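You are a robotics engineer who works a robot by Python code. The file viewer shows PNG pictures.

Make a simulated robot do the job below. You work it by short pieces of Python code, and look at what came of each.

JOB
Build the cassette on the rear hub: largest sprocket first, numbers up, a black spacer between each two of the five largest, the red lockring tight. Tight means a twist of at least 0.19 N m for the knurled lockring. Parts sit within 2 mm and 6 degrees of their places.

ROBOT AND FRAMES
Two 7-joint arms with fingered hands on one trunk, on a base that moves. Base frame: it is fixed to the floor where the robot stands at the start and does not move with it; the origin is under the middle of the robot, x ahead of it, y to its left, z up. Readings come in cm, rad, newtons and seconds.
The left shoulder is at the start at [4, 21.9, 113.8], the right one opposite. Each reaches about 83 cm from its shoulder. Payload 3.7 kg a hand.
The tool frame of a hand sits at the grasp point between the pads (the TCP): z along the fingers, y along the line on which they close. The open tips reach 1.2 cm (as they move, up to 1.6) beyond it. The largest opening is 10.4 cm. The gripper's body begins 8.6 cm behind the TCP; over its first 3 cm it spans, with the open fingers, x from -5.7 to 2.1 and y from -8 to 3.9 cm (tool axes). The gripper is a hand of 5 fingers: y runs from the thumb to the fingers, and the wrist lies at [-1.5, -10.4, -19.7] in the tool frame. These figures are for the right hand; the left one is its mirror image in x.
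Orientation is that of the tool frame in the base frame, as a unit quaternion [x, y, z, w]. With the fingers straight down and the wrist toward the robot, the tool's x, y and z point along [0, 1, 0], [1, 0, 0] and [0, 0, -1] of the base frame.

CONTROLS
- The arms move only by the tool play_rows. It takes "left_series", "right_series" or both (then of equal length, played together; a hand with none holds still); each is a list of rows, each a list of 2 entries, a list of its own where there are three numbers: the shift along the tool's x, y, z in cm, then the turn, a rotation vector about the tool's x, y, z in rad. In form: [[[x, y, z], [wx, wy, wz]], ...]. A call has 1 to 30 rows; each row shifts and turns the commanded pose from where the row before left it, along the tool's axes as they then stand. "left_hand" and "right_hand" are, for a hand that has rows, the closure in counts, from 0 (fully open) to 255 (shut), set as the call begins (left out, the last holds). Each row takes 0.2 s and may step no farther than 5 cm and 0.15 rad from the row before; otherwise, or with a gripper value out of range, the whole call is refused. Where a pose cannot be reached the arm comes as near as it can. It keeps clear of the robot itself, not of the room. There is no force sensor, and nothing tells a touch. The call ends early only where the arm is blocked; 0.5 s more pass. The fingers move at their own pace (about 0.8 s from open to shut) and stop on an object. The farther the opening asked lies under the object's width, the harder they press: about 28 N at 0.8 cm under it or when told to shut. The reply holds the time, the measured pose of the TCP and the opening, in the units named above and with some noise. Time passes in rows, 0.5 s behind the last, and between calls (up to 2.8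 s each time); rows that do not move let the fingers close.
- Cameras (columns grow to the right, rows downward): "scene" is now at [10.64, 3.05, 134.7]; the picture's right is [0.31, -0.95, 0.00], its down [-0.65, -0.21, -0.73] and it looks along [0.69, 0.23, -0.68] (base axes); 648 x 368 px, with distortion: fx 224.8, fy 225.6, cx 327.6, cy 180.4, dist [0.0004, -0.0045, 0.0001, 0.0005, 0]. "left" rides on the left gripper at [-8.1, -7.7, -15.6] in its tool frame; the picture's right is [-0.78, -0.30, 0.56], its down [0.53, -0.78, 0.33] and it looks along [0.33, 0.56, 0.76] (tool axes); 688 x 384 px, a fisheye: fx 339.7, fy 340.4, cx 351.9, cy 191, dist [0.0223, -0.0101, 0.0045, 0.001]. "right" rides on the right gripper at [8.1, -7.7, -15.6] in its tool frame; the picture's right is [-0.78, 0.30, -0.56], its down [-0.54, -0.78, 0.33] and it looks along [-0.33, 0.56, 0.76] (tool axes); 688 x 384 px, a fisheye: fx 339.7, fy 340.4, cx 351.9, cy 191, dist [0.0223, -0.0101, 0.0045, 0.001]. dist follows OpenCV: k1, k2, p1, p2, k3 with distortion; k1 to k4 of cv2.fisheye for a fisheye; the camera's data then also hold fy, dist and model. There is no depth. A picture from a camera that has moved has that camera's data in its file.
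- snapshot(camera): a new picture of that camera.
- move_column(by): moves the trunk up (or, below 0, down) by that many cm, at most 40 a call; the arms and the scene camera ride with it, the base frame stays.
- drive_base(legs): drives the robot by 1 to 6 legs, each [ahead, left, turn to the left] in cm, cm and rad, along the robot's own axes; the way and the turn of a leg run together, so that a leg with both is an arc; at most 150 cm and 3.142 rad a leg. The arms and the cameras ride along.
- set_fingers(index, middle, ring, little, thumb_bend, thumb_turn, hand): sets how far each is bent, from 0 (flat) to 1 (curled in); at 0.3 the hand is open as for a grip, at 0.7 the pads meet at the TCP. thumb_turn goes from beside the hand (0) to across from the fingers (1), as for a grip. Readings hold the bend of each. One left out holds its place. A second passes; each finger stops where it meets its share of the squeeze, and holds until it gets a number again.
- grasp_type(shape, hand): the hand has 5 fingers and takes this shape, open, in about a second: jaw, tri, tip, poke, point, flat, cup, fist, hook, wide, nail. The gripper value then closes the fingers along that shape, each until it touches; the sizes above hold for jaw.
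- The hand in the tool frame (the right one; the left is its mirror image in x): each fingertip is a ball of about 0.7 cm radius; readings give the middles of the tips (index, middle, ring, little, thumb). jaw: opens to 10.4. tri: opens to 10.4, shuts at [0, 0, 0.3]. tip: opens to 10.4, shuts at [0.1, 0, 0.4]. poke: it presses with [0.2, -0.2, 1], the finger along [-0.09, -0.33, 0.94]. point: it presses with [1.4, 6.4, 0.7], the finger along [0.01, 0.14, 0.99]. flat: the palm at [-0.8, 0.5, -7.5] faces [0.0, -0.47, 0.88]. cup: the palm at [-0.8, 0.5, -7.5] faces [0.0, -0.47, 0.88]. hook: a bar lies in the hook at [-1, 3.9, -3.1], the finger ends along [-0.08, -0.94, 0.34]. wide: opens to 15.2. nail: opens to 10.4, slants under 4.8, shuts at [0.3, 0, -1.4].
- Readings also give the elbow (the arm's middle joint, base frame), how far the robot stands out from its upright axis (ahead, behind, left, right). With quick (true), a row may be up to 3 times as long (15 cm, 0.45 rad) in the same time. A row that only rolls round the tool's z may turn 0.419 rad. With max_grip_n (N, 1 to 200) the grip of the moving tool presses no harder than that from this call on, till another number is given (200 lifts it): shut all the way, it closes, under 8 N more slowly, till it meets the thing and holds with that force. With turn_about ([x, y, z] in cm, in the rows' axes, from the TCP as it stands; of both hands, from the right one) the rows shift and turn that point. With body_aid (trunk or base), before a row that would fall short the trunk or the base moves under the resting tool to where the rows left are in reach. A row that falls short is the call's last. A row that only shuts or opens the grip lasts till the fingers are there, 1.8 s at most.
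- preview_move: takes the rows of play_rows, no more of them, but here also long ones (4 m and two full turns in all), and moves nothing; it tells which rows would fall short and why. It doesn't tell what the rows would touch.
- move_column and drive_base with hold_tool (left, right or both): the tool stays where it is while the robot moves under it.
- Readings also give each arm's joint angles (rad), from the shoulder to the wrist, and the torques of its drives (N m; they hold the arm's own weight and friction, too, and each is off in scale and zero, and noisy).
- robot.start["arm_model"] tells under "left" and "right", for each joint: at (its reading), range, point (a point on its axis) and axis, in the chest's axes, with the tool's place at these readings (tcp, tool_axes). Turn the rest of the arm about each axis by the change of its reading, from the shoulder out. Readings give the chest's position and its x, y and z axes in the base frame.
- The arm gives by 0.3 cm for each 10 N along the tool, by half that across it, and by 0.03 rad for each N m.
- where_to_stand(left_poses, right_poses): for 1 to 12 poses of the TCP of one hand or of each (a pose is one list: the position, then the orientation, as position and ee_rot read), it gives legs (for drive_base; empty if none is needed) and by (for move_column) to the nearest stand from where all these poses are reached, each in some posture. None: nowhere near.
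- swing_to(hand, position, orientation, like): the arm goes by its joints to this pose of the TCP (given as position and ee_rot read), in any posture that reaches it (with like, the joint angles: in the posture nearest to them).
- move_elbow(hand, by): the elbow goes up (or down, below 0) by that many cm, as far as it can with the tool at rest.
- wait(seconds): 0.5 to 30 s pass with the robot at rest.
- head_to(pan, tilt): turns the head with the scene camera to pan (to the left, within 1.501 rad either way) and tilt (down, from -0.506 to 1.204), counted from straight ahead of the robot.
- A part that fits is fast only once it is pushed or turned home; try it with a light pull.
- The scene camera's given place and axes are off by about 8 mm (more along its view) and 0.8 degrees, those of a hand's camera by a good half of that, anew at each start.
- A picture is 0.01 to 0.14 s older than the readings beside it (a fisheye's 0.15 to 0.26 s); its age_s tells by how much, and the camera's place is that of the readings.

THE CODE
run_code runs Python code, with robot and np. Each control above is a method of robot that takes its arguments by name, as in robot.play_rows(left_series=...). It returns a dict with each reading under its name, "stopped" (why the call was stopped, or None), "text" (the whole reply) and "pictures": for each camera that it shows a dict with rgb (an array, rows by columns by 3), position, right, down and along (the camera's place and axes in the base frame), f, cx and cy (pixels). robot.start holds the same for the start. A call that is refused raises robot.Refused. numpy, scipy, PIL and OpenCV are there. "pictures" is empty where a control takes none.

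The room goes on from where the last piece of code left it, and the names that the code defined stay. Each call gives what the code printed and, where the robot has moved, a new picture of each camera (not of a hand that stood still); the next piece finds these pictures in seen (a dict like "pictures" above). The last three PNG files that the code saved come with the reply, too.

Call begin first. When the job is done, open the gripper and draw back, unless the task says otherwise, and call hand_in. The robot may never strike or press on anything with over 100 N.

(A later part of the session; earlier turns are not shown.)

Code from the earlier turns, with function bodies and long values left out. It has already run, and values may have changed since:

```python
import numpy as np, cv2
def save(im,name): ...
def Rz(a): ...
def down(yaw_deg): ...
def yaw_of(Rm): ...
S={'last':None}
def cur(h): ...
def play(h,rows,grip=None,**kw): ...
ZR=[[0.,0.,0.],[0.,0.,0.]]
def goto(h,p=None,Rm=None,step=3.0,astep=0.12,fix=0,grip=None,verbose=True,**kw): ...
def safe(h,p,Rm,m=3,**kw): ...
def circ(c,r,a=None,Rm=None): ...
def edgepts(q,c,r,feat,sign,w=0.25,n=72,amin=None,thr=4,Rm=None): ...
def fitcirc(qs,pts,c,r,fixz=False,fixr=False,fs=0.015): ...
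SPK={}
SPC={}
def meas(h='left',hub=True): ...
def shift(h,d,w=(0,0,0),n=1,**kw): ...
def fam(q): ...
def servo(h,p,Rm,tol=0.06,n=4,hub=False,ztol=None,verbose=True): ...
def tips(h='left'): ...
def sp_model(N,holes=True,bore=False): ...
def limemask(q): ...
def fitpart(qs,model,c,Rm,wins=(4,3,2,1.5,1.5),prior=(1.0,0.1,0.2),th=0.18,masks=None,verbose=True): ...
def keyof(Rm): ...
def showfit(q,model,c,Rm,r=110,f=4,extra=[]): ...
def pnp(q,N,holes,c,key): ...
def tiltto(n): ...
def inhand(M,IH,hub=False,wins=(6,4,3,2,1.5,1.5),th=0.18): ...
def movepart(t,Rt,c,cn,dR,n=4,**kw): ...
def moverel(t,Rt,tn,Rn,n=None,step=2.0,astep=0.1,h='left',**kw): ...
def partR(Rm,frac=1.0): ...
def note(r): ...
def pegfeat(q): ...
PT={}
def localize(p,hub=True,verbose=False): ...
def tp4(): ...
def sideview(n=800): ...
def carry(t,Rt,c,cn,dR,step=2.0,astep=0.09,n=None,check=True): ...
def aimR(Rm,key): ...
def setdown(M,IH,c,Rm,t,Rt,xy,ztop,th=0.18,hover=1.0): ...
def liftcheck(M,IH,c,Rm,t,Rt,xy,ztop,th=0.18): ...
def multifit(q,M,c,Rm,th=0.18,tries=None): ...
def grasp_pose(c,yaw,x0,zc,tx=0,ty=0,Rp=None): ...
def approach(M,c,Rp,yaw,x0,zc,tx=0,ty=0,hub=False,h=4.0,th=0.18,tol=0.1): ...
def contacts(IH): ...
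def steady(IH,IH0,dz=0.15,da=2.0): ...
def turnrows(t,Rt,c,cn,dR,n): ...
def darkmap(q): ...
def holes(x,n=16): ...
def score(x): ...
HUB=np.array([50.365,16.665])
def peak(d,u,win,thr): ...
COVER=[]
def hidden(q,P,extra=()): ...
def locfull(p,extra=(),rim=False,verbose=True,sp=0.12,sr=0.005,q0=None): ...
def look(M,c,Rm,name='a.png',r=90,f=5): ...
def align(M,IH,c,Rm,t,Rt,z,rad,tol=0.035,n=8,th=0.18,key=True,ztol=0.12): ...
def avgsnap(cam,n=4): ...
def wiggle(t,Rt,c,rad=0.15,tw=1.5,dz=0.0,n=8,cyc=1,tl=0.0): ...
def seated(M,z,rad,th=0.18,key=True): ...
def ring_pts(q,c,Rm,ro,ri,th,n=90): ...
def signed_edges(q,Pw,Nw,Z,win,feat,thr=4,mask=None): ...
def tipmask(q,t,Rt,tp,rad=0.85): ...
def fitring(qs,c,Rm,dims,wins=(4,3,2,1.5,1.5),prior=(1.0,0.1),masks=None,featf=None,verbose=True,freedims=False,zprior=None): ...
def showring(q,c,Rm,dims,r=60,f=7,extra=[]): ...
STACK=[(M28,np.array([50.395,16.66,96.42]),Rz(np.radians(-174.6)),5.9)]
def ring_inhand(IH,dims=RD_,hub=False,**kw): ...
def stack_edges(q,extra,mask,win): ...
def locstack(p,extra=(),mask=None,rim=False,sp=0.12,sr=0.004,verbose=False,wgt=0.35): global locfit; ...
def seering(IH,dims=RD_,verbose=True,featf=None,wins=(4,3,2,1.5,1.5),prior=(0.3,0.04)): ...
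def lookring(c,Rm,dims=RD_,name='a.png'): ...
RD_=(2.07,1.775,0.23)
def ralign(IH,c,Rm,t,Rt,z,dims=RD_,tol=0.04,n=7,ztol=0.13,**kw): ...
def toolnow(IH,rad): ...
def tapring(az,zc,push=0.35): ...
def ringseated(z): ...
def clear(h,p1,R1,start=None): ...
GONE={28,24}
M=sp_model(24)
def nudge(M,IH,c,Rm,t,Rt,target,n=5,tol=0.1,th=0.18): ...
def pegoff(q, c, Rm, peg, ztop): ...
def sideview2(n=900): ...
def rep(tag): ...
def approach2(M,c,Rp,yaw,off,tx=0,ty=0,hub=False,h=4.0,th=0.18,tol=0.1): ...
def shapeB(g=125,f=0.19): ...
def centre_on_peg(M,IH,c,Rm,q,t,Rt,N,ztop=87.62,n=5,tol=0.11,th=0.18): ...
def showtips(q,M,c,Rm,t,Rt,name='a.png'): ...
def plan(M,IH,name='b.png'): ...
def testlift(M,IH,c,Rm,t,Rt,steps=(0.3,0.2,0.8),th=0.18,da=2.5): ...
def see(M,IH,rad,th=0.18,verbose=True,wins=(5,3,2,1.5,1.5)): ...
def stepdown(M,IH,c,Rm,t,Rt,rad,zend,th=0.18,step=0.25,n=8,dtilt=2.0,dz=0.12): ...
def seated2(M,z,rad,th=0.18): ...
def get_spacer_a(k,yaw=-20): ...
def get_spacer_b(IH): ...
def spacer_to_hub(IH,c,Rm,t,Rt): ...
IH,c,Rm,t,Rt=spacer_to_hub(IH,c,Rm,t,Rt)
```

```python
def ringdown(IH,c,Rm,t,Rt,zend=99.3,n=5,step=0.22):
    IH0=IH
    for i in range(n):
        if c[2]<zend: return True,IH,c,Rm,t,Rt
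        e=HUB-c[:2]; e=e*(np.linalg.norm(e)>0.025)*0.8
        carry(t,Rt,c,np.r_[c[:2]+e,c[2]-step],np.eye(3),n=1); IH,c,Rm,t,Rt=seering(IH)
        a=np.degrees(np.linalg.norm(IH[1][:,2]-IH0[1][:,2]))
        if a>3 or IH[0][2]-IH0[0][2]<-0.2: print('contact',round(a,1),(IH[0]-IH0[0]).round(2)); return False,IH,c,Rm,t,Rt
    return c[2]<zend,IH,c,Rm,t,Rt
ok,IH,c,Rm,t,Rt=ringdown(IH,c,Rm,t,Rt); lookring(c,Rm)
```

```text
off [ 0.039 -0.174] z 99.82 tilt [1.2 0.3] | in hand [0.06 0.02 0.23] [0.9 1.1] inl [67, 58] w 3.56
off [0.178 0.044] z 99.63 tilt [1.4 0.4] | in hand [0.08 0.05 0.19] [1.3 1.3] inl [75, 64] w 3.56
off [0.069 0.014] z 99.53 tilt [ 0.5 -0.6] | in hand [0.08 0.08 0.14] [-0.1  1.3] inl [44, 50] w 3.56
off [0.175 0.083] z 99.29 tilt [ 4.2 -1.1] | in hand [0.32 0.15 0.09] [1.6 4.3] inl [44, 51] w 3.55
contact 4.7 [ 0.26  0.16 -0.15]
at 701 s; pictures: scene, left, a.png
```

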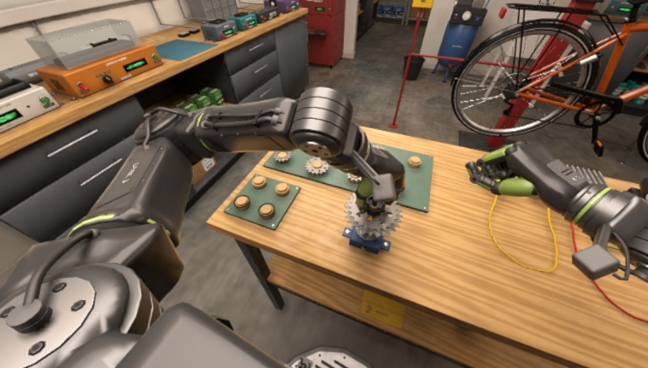

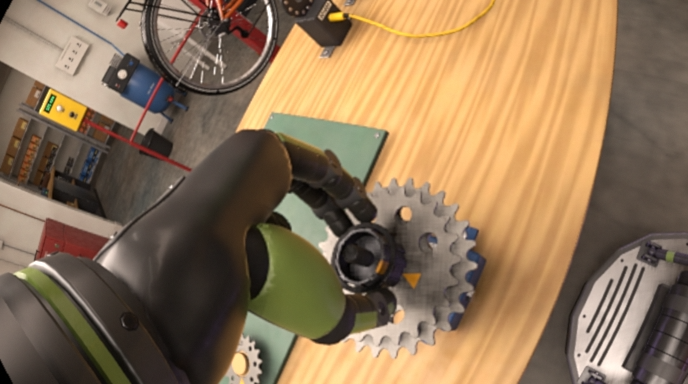

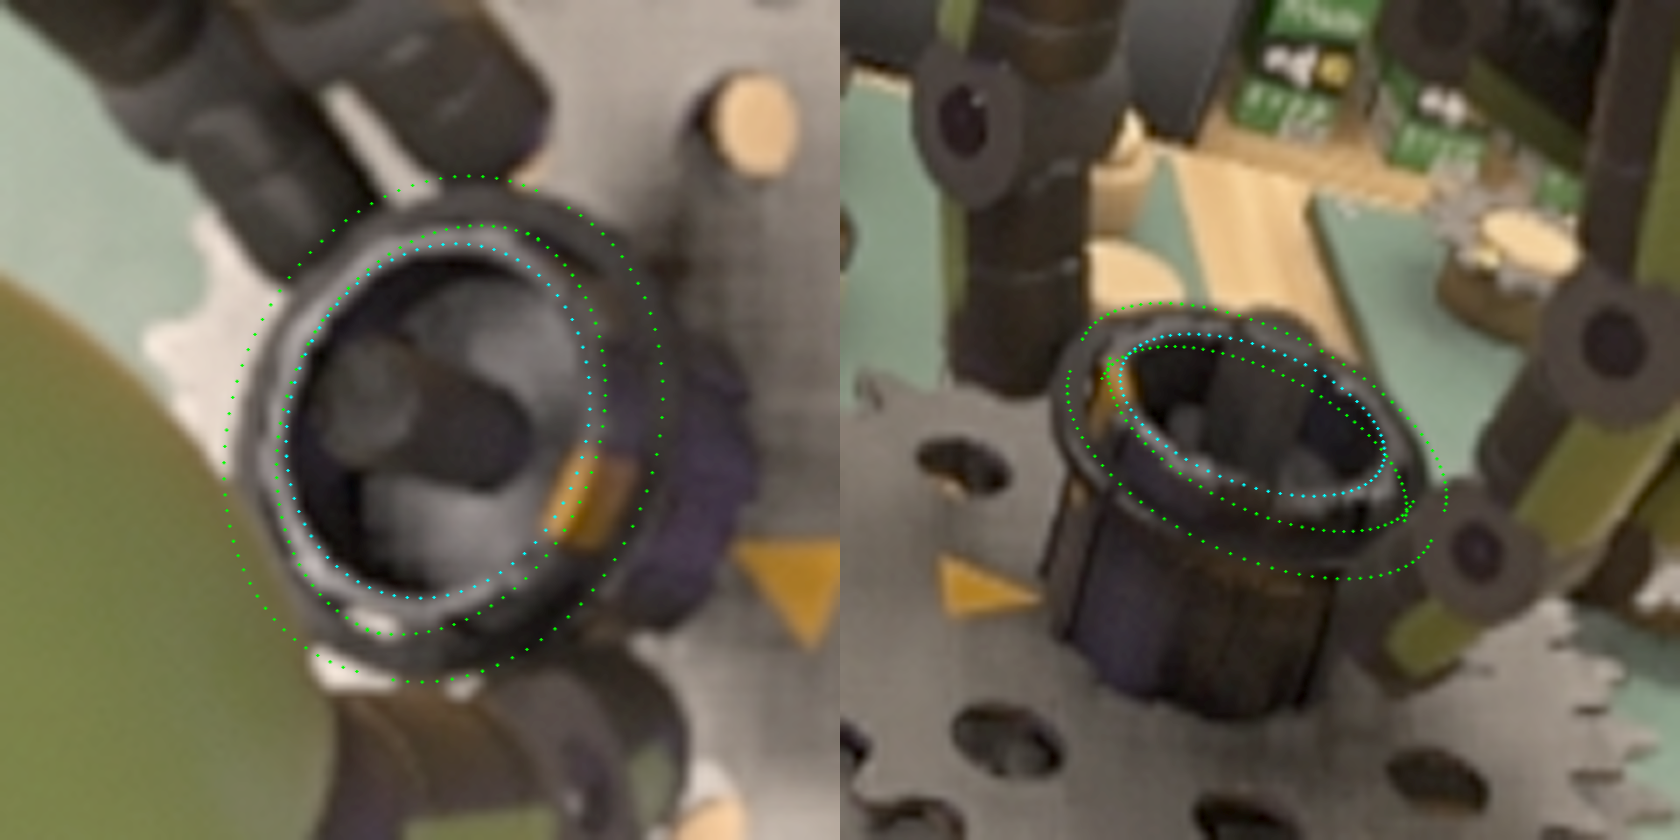

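```python
play('left',[ZR]*6,125)
shift('left',[0,0,2.5],n=3)
c,Rm=ringseated(97.18)
```

```text
ring c [50.393 16.671 97.206] tilt [-0.2 -0.1] inl [(59, 69), (61, 67)] sd [0.004 0.004 0.008] [0.26 0.23]
at 704 s; pictures: scene, left, a.png
```

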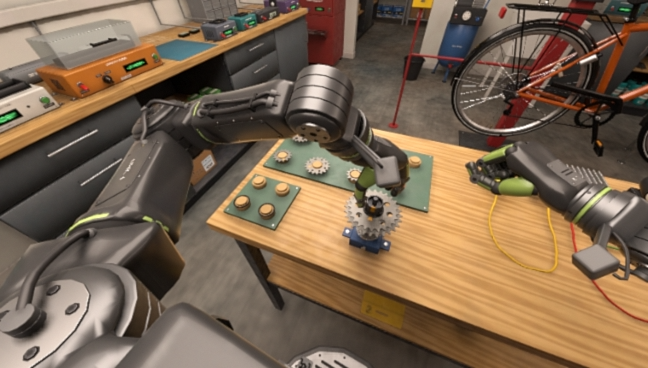

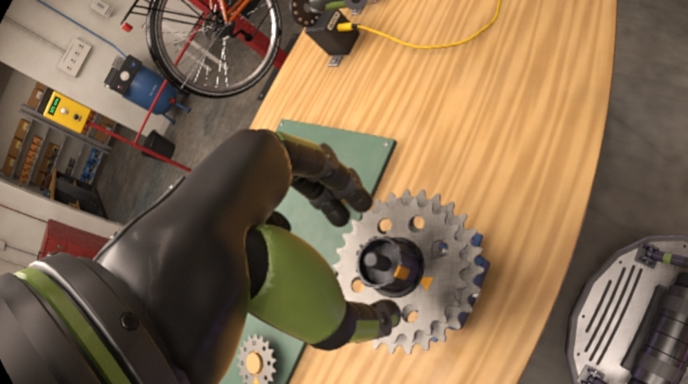

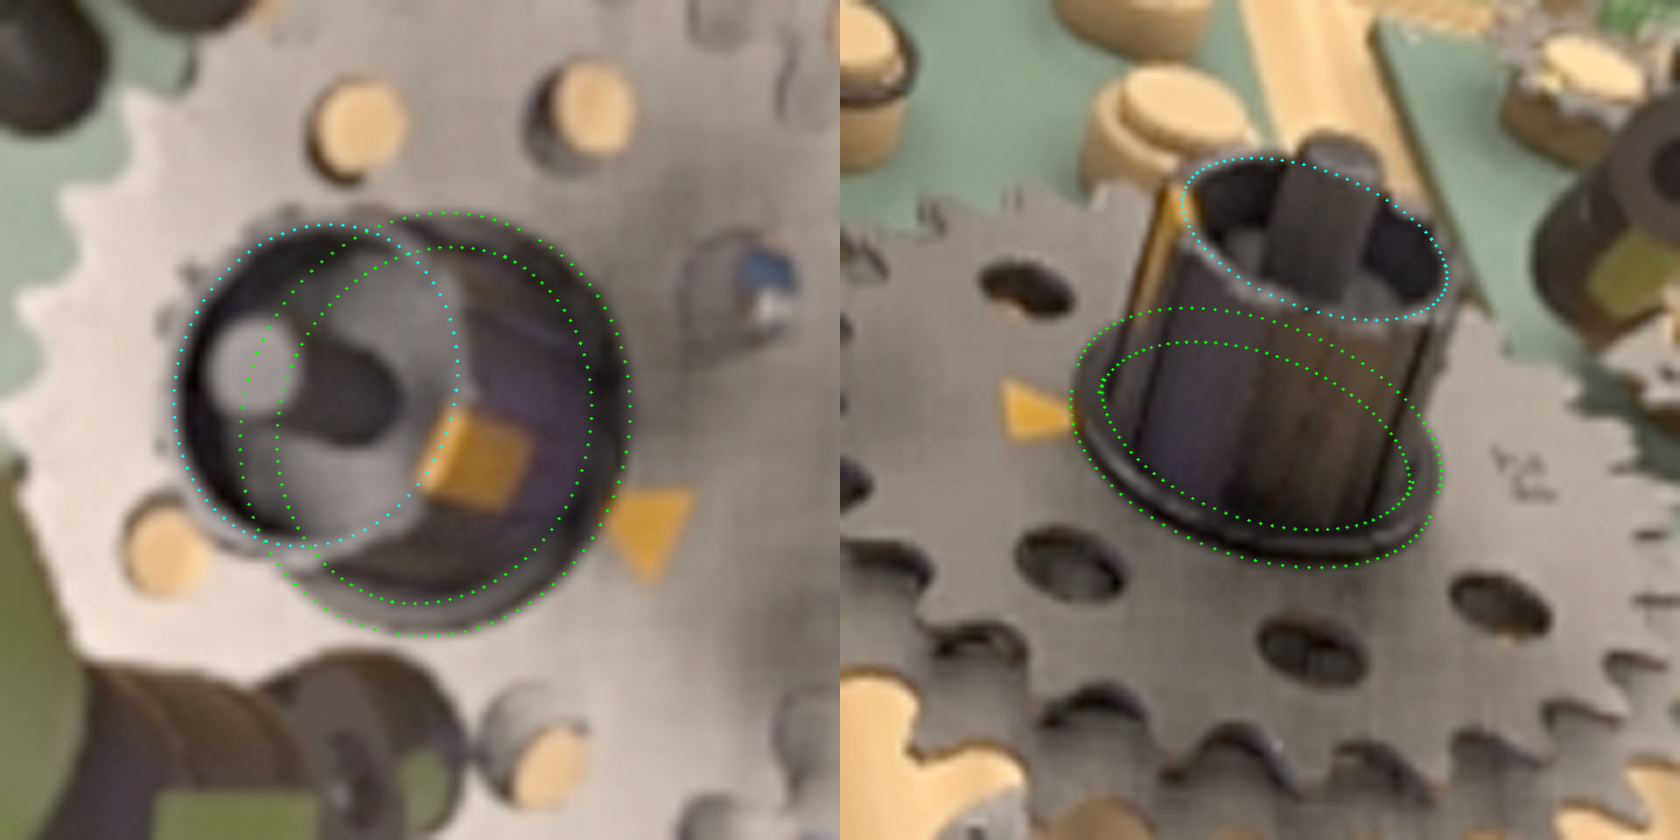

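```python
p,Rc=cur('left'); goto('left',np.r_[p[:2],105.5],Rc,step=1.5,verbose=False)
note(robot.grasp_type(shape='wide',hand='left')); play('left',[ZR]*4,150,max_grip_n=30); play('left',[ZR]*4,82); print(tips().round(2).tolist())
M=sp_model(21); GONE.add(21)
assert safe('left',[62,32,103],down(-20),m=1.0) is not None
assert safe('left',[76,49,94],down(-14.5),m=1.0) is not None
c=SPK[21]['c'].copy(); Rm=Rz(np.radians(84.3))
IH,c,Rm,q,t,Rt=approach2(M,c,Rm,-14.5,[0.7,0.1,-0.45],0,-2.5); contacts(IH); print(tips().round(2).tolist(), S['last']['left_joint angles'])
print(pegoff(q,c,Rm,21,87.62))
showtips(q,M,c,Rm,t,Rt); plan(M,IH)
```

```text
[[-0.6, 5.68, 0.38], [1.08, 5.76, 0.37], [2.71, 5.91, 0.06], [4.28, 5.41, -1.88], [0.03, -5.88, 0.21]]
left at [ 61.86  32.28 102.93] err [-0.14  0.28 -0.07] [-0.001  0.004  0.008] q [ 1.421  1.033 -1.052  1.913  1.319 -1.395  0.489] w 9.7
left at [76.27 48.79 94.34] err [ 0.27 -0.21  0.34] [-0.002 -0.004 -0.004] q [ 1.33   0.864 -1.051  1.014  1.379 -1.124 -0.202] w 9.7
approach 3 part [77.922 50.807 87.619] 84.5 in hand [ 0.716  0.101 -0.471] [-2.8  0.3]
  r [5.75 5.72 6.14 6.02] depth [0.67 0.72 0.51 0.58] bend [0.31, 0.31, 0.3, 0.35, 0.34, 0.97]
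[[-0.6, 5.68, 0.38], [1.19, 5.8, 0.34], [2.71, 5.91, 0.06], [4.28, 5.41, -1.88], [0.03, -5.88, 0.21]] [1.227, 0.754, -1.007, 0.745, 1.449, -1.011, -0.403]
(array([0.021, 0.027]), 49)
at 725 s; pictures: scene, left, a.png, b.png
```

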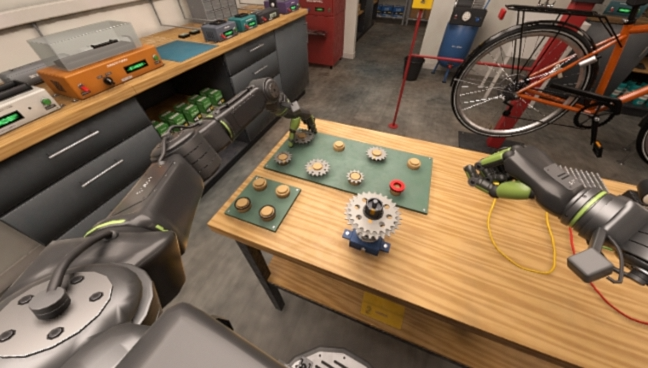

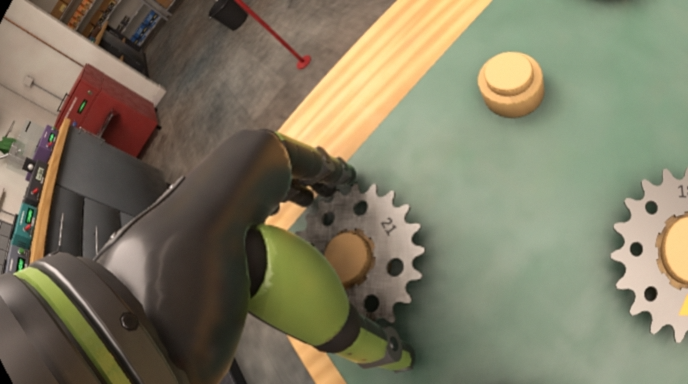

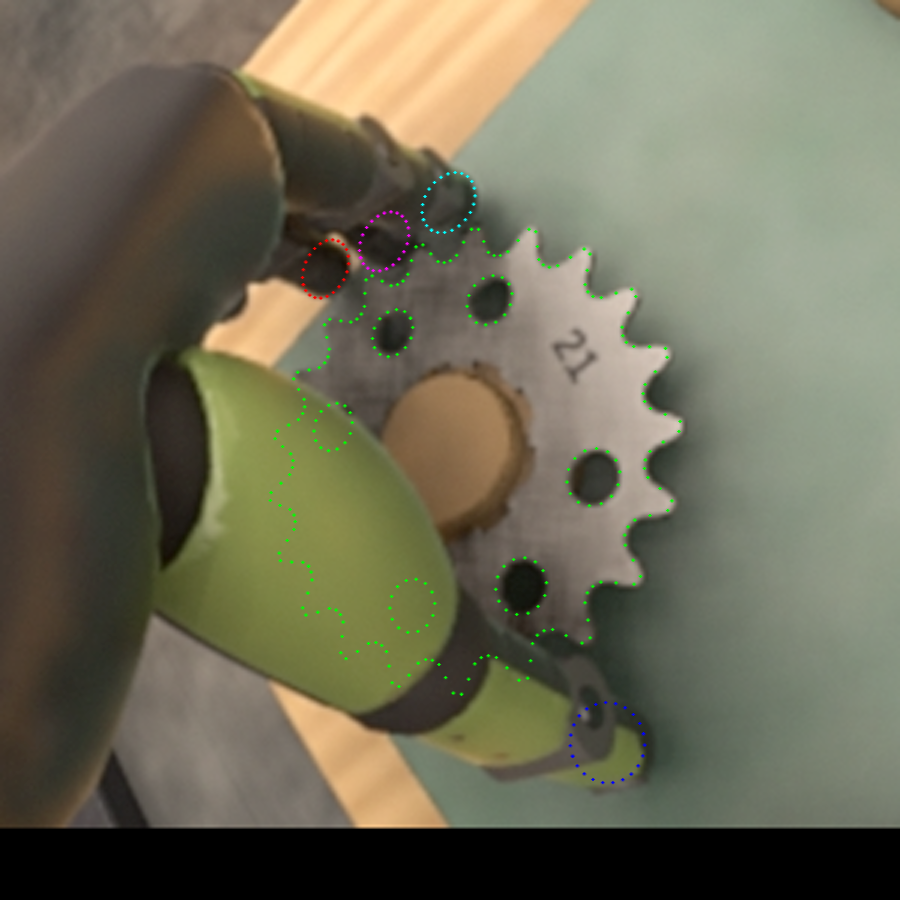

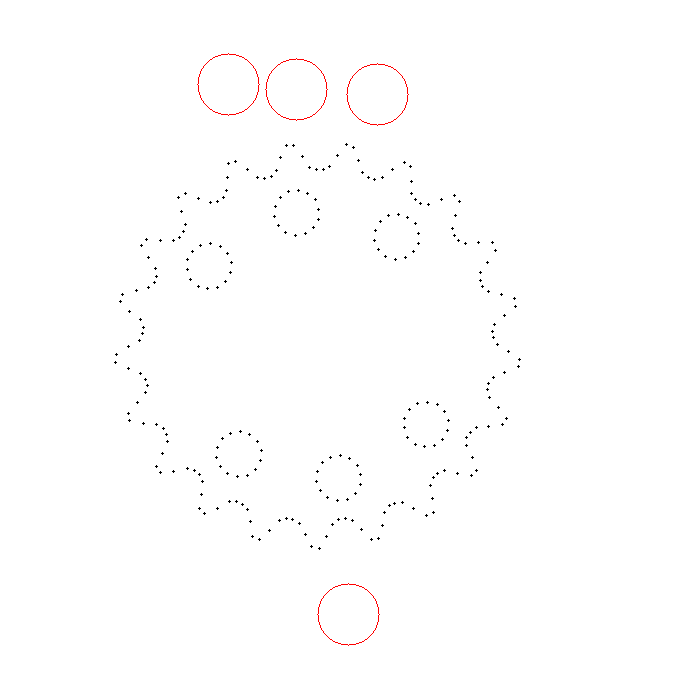

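```python
play('left',[ZR]*8,145,max_grip_n=10)
IH,c,Rm,q,t,Rt=inhand(M,IH); contacts(IH)
note(robot.wait(seconds=1.0)); IH,c,Rm,q,t,Rt=inhand(M,IH); contacts(IH)
IH,c,Rm,q,t,Rt=centre_on_peg(M,IH,c,Rm,q,t,Rt,21)
showtips(q,M,c,Rm,t,Rt); plan(M,IH)
```

```text
fit c [78.149 50.833 87.763] tilt [-3.07 -4.65] key 84.49 inl [(115, 151)] sd [0.018 0.008 0.035] [0.28 0.24 0.08]
  in hand [ 0.794  0.33  -0.639] tilt [-7.85 -1.83] w 7.84
  r [4.79 4.31 4.43 4.99] depth [0.9  1.11 0.95 0.55] bend [0.38, 0.4, 0.42, 0.44, 0.42, 0.99]
fit c [78.115 50.799 87.863] tilt [-3.25 -7.15] key 84.21 inl [(118, 144)] sd [0.017 0.007 0.034] [0.24 0.24 0.08]
  in hand [ 0.769  0.315 -0.753] tilt [-10.32  -1.39] w 7.83
  r [4.82 4.33 4.46 4.88] depth [0.92 1.2  1.05 0.64] bend [0.38, 0.4, 0.42, 0.44, 0.41, 0.99]
plate-peg in tool [0.174 0.343] 48 tips [ 4.92  4.67  4.41 -4.46]
fit c [78.023 50.886 87.995] tilt [ -5.12 -10.52] key 84.97 inl [(117, 149)] sd [0.018 0.008 0.034] [0.25 0.27 0.09]
  in hand [ 0.907  0.492 -0.876] tilt [-14.18  -2.43] w 7.62
  r [4.86 4.04 4.17 4.98] depth [1.   1.38 1.32 0.64] bend [0.37, 0.4, 0.42, 0.44, 0.43, 0.99]
plate-peg in tool [0.273 0.288] 48 tips [ 5.06  4.59  4.41 -4.33]
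fit c [77.776 50.84  88.025] tilt [ -5.32 -10.26] key 86.1 inl [(111, 151)] sd [0.019 0.009 0.038] [0.29 0.29 0.11]
  in hand [ 0.943  0.501 -0.878] tilt [-13.9  -2.7] w 7.5
  r [4.7  4.03 4.11 4.85] depth [0.99 1.39 1.48 0.6 ] bend [0.37, 0.4, 0.42, 0.43, 0.43, 0.99]
plate-peg in tool [0.178 0.117] 47 tips [ 4.89  4.59  4.43 -4.15]
fit c [77.638 50.727 88.141] tilt [ -4.51 -10.93] key 85.85 inl [(107, 150)] sd [0.02  0.009 0.039] [0.26 0.29 0.1 ]
  in hand [ 0.922  0.48  -1.002] tilt [-14.34  -1.8 ] w 7.47
  r [4.84 4.02 4.14 4.82] depth [1.   1.44 1.55 0.79] bend [0.37, 0.41, 0.42, 0.43, 0.43, 0.99]
plate-peg in tool [0.107 0.062] 45 tips [ 4.98  4.54  4.43 -4.15]
fit c [77.529 50.597 88.122] tilt [ -5.15 -11.65] key 85.54 inl [(115, 155)] sd [0.016 0.008 0.03 ] [0.25 0.24 0.09]
  in hand [ 0.963  0.497 -1.003] tilt [-15.32  -2.37] w 7.46
  r [4.73 3.91 4.11 4.9 ] depth [1.05 1.41 1.55 0.64] bend [0.37, 0.41, 0.42, 0.43, 0.43, 0.99]
plate-peg in tool [-0.064  0.01 ] 43 tips [ 4.89  4.45  4.39 -4.2 ]
at 732 s; pictures: scene, left, a.png, b.png
```

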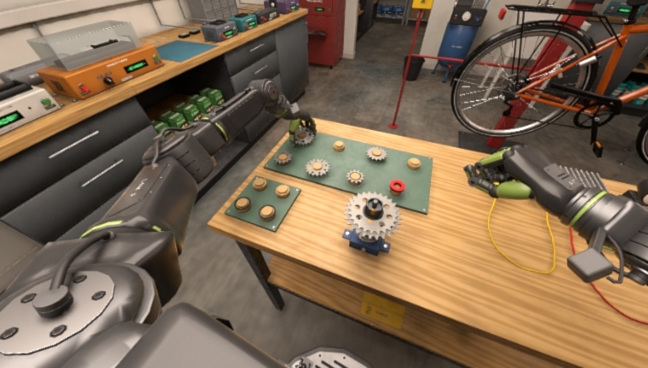

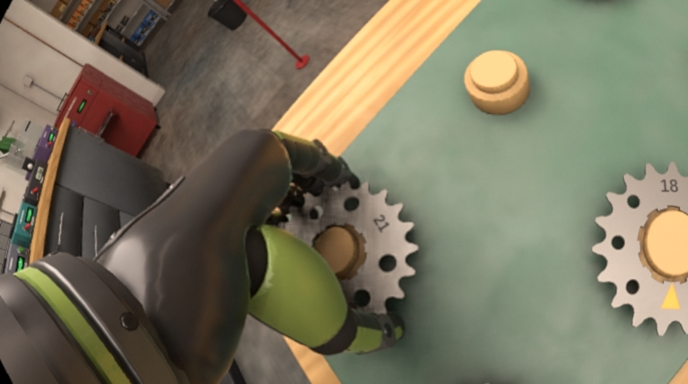

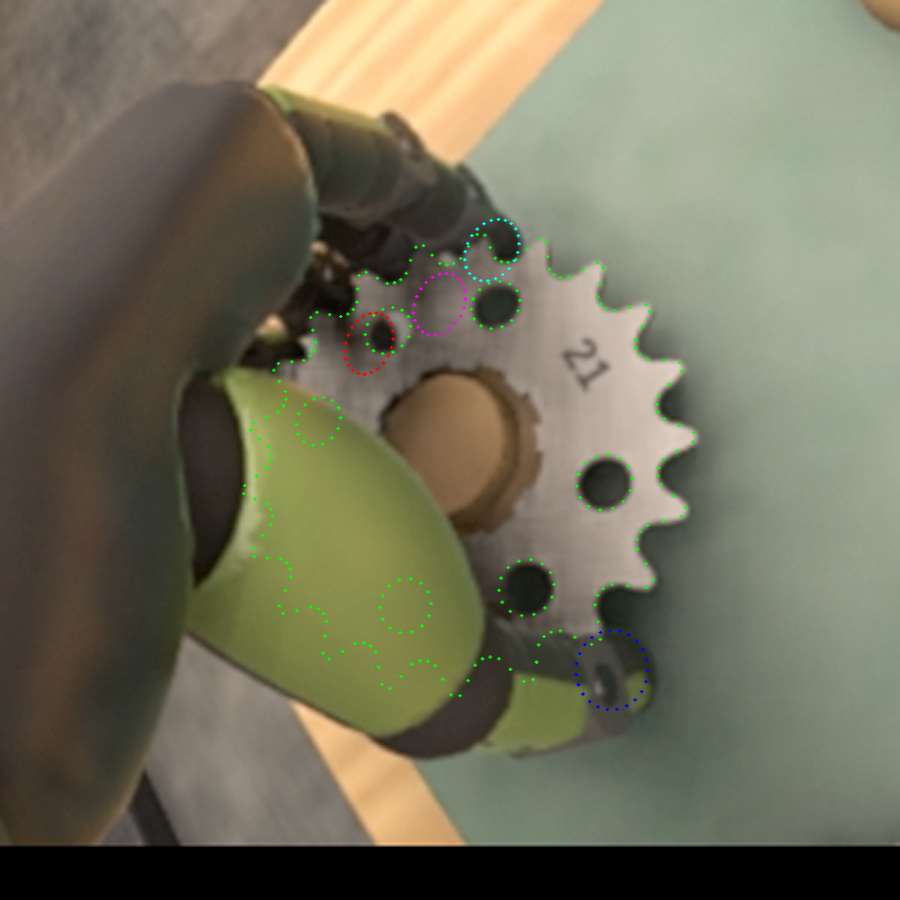

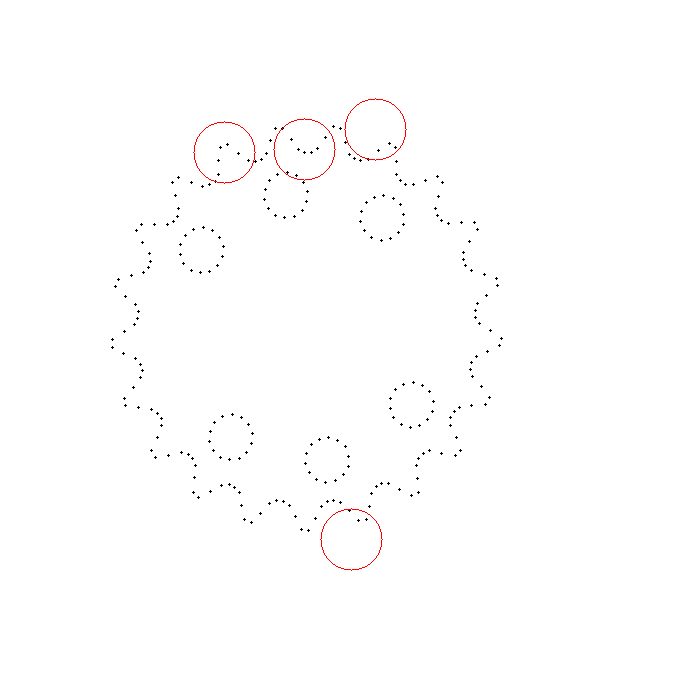

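```python
def pegoff2(q,c,xy0):
    p_=np.r_[xy0,88.0]; m=limemask(q); pf=pegfeat(q)
    for w in (0.35,0.2,0.12):
        e=edgepts(q,p_,1.40,pf,-1,w,n=72,thr=20); e=np.array([u for u in e if not m[int(u[1]),int(u[0])]])
        p_,_,res,n=fitcirc([q],[e],p_,1.40,fixz=True,fixr=True)
    return c[:2]-p_[:2],p_,n
for i in range(4):
    po,pg,n=pegoff2(q,c,PT[21][:2]); print('off',po,pg,n,PT[21])
    e=c[:2]-PT[21][:2]
    if np.linalg.norm(e)<0.12: break
    shift('left',np.r_[-e*0.9,-0.05],n=1); IH,c,Rm,q,t,Rt=inhand(M,IH); contacts(IH)
save(showfit(q,M,c,Rm,r=110,f=4,extra=[circ(pg,1.4),circ(c,1.6,Rm=Rm)]),'a.png')
```

```text
off [-0.345 -0.212] [77.874 50.809 88.   ] 44 [77.912 50.799 88.   ]
fit c [77.797 50.788 88.186] tilt [ -5.   -12.37] key 85.72 inl [(107, 149)] sd [0.017 0.008 0.033] [0.25 0.25 0.1 ]
  in hand [ 0.942  0.469 -1.073] tilt [-15.92  -1.93] w 7.44
  r [4.77 4.06 4.14 4.87] depth [1.07 1.33 1.61 0.73] bend [0.38, 0.41, 0.42, 0.43, 0.43, 0.99]
off [-0.101  0.023] [77.898 50.765 88.   ] 47 [77.912 50.799 88.   ]
at 733 s; pictures: scene, left, a.png
```

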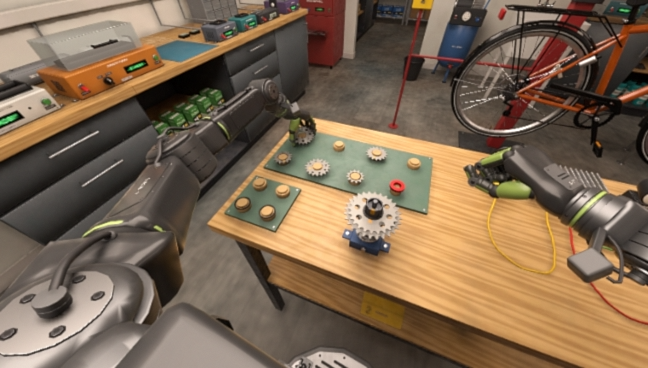

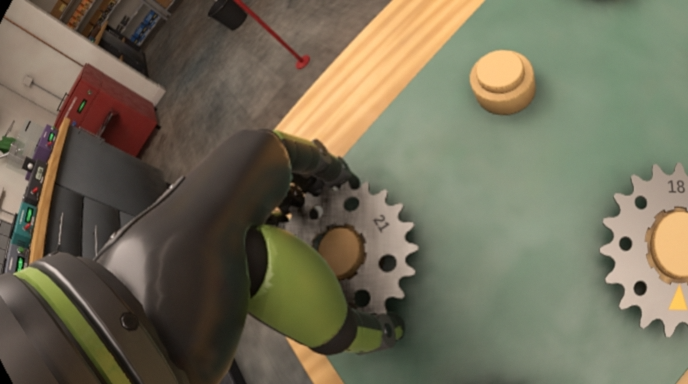

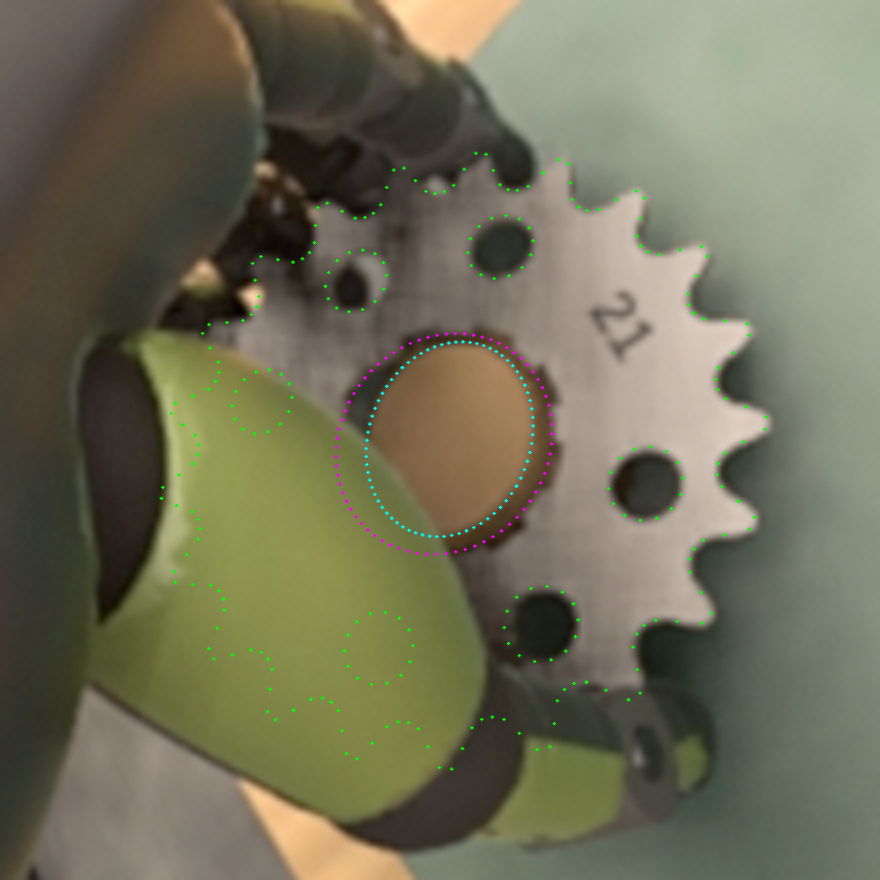

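```python
note(robot.set_fingers(index=0.28,middle=0.28,ring=0.28,little=0.15,hand='left')); note(robot.wait(seconds=1.0))
(t,Rt),_,q=meas('left',False); c,Rm=multifit(q,M,np.r_[PT[21][:2],87.62],Rz(np.radians(85.5))); IH=(Rt.T@(c-t),Rt.T@Rm); contacts(IH); print(IH[0],tips().round(2).tolist())
showtips(q,M,c,Rm,t,Rt)
```

```text
fit c [78.056 50.943 87.634] tilt [ 0.48 -0.08] key 87.22 inl [(109, 150)] sd [0.021 0.009 0.036] [0.23 0.21 0.07]
  r [5.68 5.73 5.3  5.05] depth [0.63 0.82 0.38 0.73] bend [0.28, 0.28, 0.32, 0.26, 0.5, 0.98]
[ 1.173  0.658 -0.562] [[-0.55, 6.06, 0.26], [1.02, 6.38, 0.38], [2.76, 5.72, -0.15], [4.54, 5.97, -2.07], [-0.01, -4.24, 0.29]]
at 735 s; pictures: scene, left, a.png
```

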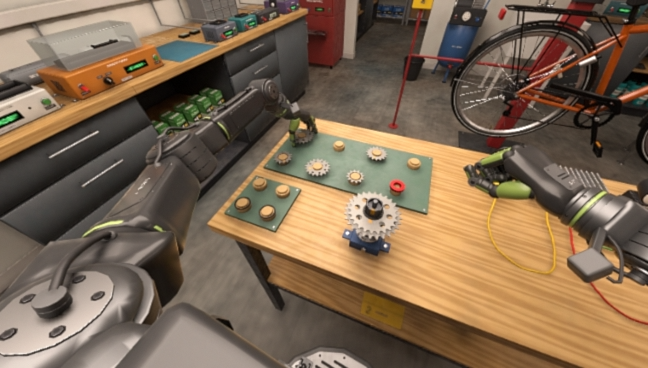

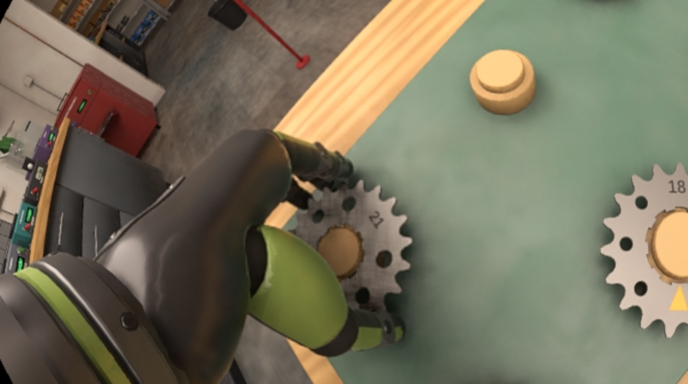

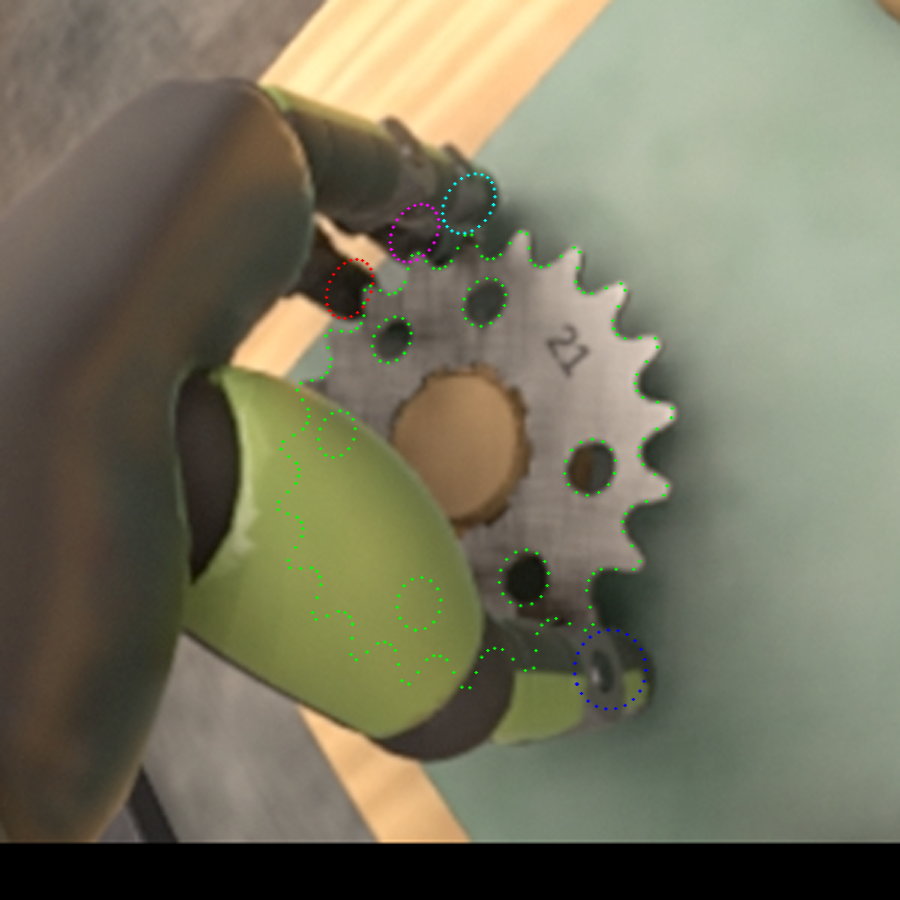

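```python
moverel(t,Rt,t+Rt@[0.33,0,-0.08],Rt,n=1); cw=c
(t,Rt),_,q=meas('left',False); c,Rm=fitpart([q],M,cw,Rm,wins=(6,4,3,2,1.5)); IH=(Rt.T@(c-t),Rt.T@Rm); print(IH[0]); contacts(IH)
play('left',[ZR],None,max_grip_n=12)
note(robot.set_fingers(index=0.42,middle=0.42,ring=0.42,hand='left')); note(robot.wait(seconds=0.8)); IH,c,Rm,q,t,Rt=inhand(M,IH); contacts(IH); print(tips().round(2).tolist())
note(robot.wait(seconds=0.8)); IH,c,Rm,q,t,Rt=inhand(M,IH); contacts(IH); print(tips().round(2).tolist())
print(pegoff2(q,c,PT[21][:2]))
showtips(q,M,c,Rm,t,Rt); plan(M,IH)
```

```text
fit c [78.133 50.849 87.58 ] tilt [0.26 0.18] key 82.79 inl [(108, 146)] sd [0.021 0.008 0.035] [0.22 0.23 0.1 ]
[ 0.816  0.731 -0.418]
  r [5.51 5.65 5.43 5.04] depth [0.51 0.69 0.24 0.6 ] bend [0.28, 0.28, 0.31, 0.22, 0.51, 0.98]
fit c [77.699 50.853 87.952] tilt [-4.37 -0.32] key 81.27 inl [(112, 152)] sd [0.015 0.007 0.027] [0.21 0.23 0.07]
  in hand [ 0.691  0.245 -0.772] tilt [-3.84 -4.12] w 7.89
  r [4.58 4.3  4.59 5.11] depth [1.36 1.41 1.14 0.58] bend [0.39, 0.4, 0.42, 0.14, 0.41, 0.99]
[[-0.58, 4.71, 0.45], [1.04, 4.63, 0.4], [2.77, 4.44, 0.02], [4.79, 6.81, -2.66], [-0.06, -4.74, 0.31]]
fit c [77.708 50.848 87.932] tilt [-4.45 -0.19] key 81.27 inl [(113, 156)] sd [0.015 0.007 0.028] [0.21 0.23 0.08]
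  in hand [ 0.695  0.242 -0.735] tilt [-3.71 -4.23] w 7.9
  r [4.58 4.18 4.59 5.11] depth [1.34 1.33 1.11 0.53] bend [0.39, 0.41, 0.42, 0.14, 0.41, 0.99]
[[-0.58, 4.71, 0.45], [1.08, 4.5, 0.35], [2.77, 4.44, 0.02], [4.79, 6.81, -2.66], [-0.06, -4.74, 0.31]]
(array([-0.201,  0.055]), array([77.908, 50.793, 88.   ]), 51)
at 739 s; pictures: scene, left, a.png, b.png
```

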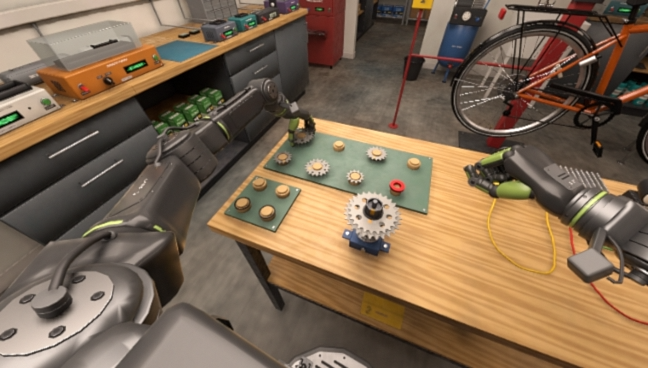

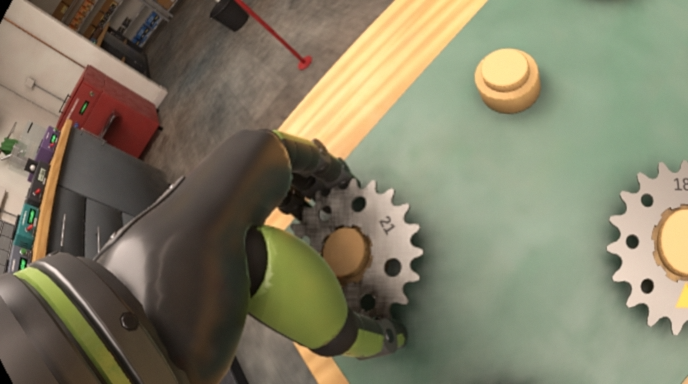

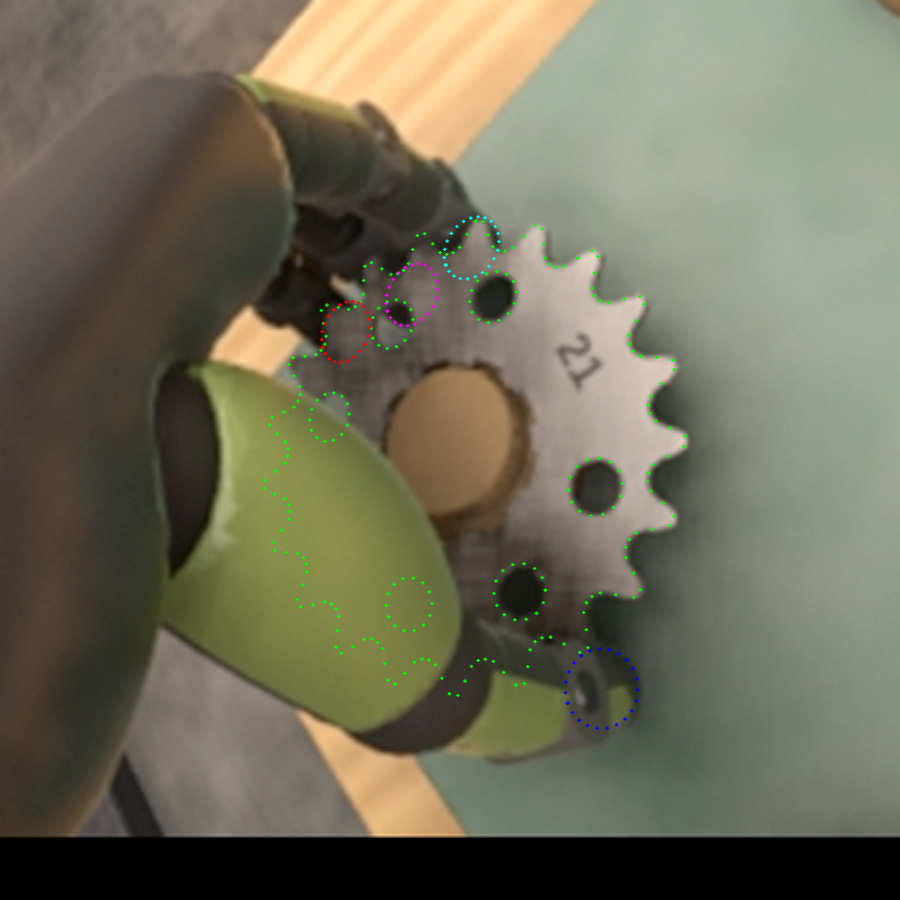

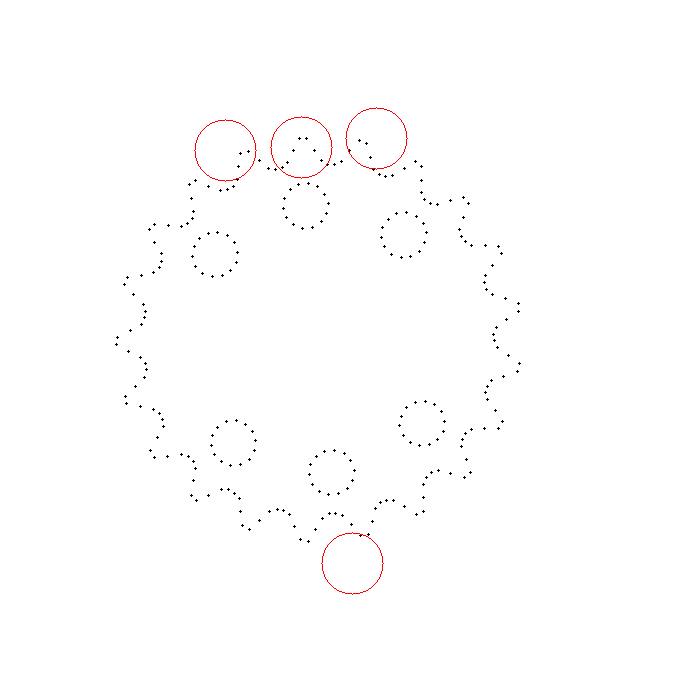

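```python
IH0=IH
carry(t,Rt,c,np.r_[PT[21][:2],c[2]+0.1],np.eye(3),n=1); IH,c,Rm,q,t,Rt=inhand(M,IH); contacts(IH); ok=steady(IH,IH0)
if ok:
    carry(t,Rt,c,np.r_[PT[21][:2],88.3],np.eye(3),n=1); IH,c,Rm,q,t,Rt=inhand(M,IH); contacts(IH); ok=steady(IH,IH0)
for i in range(3):
    if not ok: break
    note(robot.wait(seconds=1.5)); IH,c,Rm,q,t,Rt=inhand(M,IH); contacts(IH); ok=steady(IH,IH0)
showtips(q,M,c,Rm,t,Rt)
```

```text
fit c [77.738 50.887 87.896] tilt [-4.5   0.79] key 81.18 inl [(113, 153)] sd [0.016 0.007 0.029] [0.23 0.23 0.08]
  in hand [ 0.738  0.234 -0.664] tilt [-2.67 -4.6 ] w 7.88
  r [4.49 4.18 4.59 5.01] depth [1.26 1.28 1.02 0.38] bend [0.4, 0.41, 0.42, 0.14, 0.41, 0.99]
  drift 0.083 1.11 OK
fit c [77.817 50.935 88.108] tilt [-3.44  2.78] key 81.43 inl [(113, 147)] sd [0.015 0.007 0.027] [0.22 0.21 0.08]
  in hand [ 0.778  0.133 -0.668] tilt [-0.58 -4.06] w 7.88
  r [4.6  4.29 4.69 5.  ] depth [1.28 1.24 0.92 0.49] bend [0.4, 0.41, 0.42, 0.14, 0.41, 0.99]
  drift 0.152 3.15 UNSTEADY
at 740 s; pictures: scene, left, a.png
```

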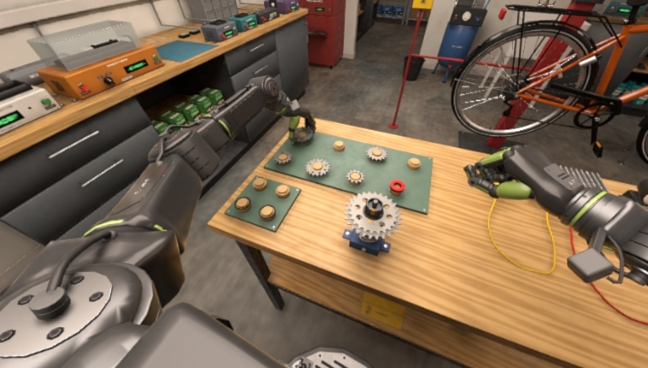

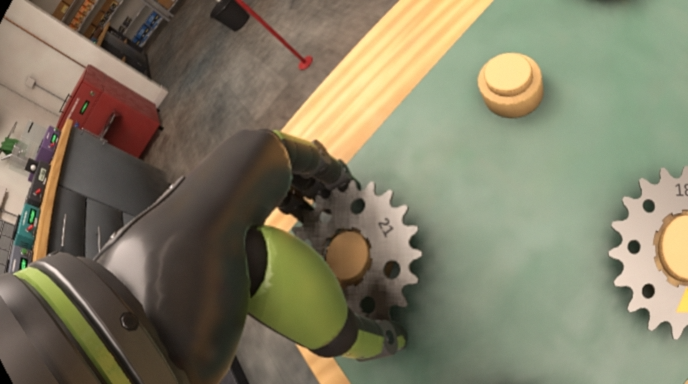

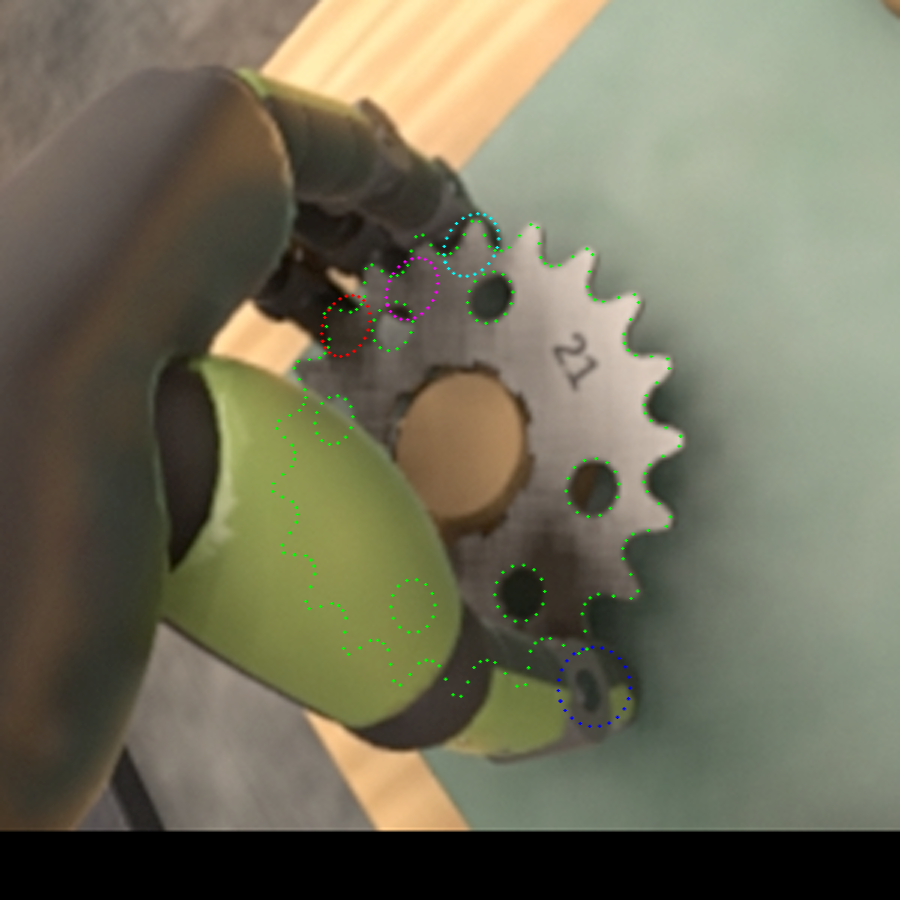

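```python
IH0=IH
for i in range(3):
    note(robot.wait(seconds=1.0)); IH,c,Rm,q,t,Rt=inhand(M,IH); contacts(IH); ok=steady(IH,IH0)
    if not ok: break
print(pegoff2(q,c,PT[21][:2]), tips().round(2).tolist())
showtips(q,M,c,Rm,t,Rt)
```

```text
fit c [77.913 50.905 88.304] tilt [-3.4   2.99] key 81.46 inl [(122, 153)] sd [0.015 0.007 0.026] [0.21 0.21 0.07]
  in hand [ 0.777  0.126 -0.668] tilt [-0.33 -3.95] w 7.88
  r [4.6  4.3  4.7  4.99] depth [1.28 1.23 0.91 0.5 ] bend [0.4, 0.41, 0.42, 0.14, 0.41, 0.99]
  drift 0.007 0.27 OK
fit c [77.911 50.914 88.297] tilt [-3.46  3.02] key 81.46 inl [(122, 148)] sd [0.014 0.007 0.025] [0.21 0.2  0.07]
  in hand [ 0.777  0.128 -0.662] tilt [-0.3  -4.02] w 7.88
  r [4.6  4.3  4.7  4.99] depth [1.28 1.23 0.9  0.49] bend [0.4, 0.41, 0.42, 0.14, 0.41, 0.99]
  drift 0.008 0.28 OK
fit c [77.906 50.916 88.313] tilt [-3.41  3.07] key 81.44 inl [(122, 151)] sd [0.015 0.007 0.025] [0.2  0.2  0.07]
  in hand [ 0.773  0.123 -0.671] tilt [-0.26 -3.98] w 7.88
  r [4.6  4.31 4.7  4.99] depth [1.28 1.23 0.91 0.51] bend [0.4, 0.41, 0.42, 0.14, 0.41, 0.99]
  drift 0.011 0.33 OK
(array([0.016, 0.075]), array([77.89 , 50.841, 88.   ]), 53) [[-0.57, 4.61, 0.4], [1.08, 4.5, 0.35], [2.77, 4.44, 0.02], [4.79, 6.81, -2.66], [0.08, -4.76, 0.27]]
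at 743 s; pictures: scene, a.png
```

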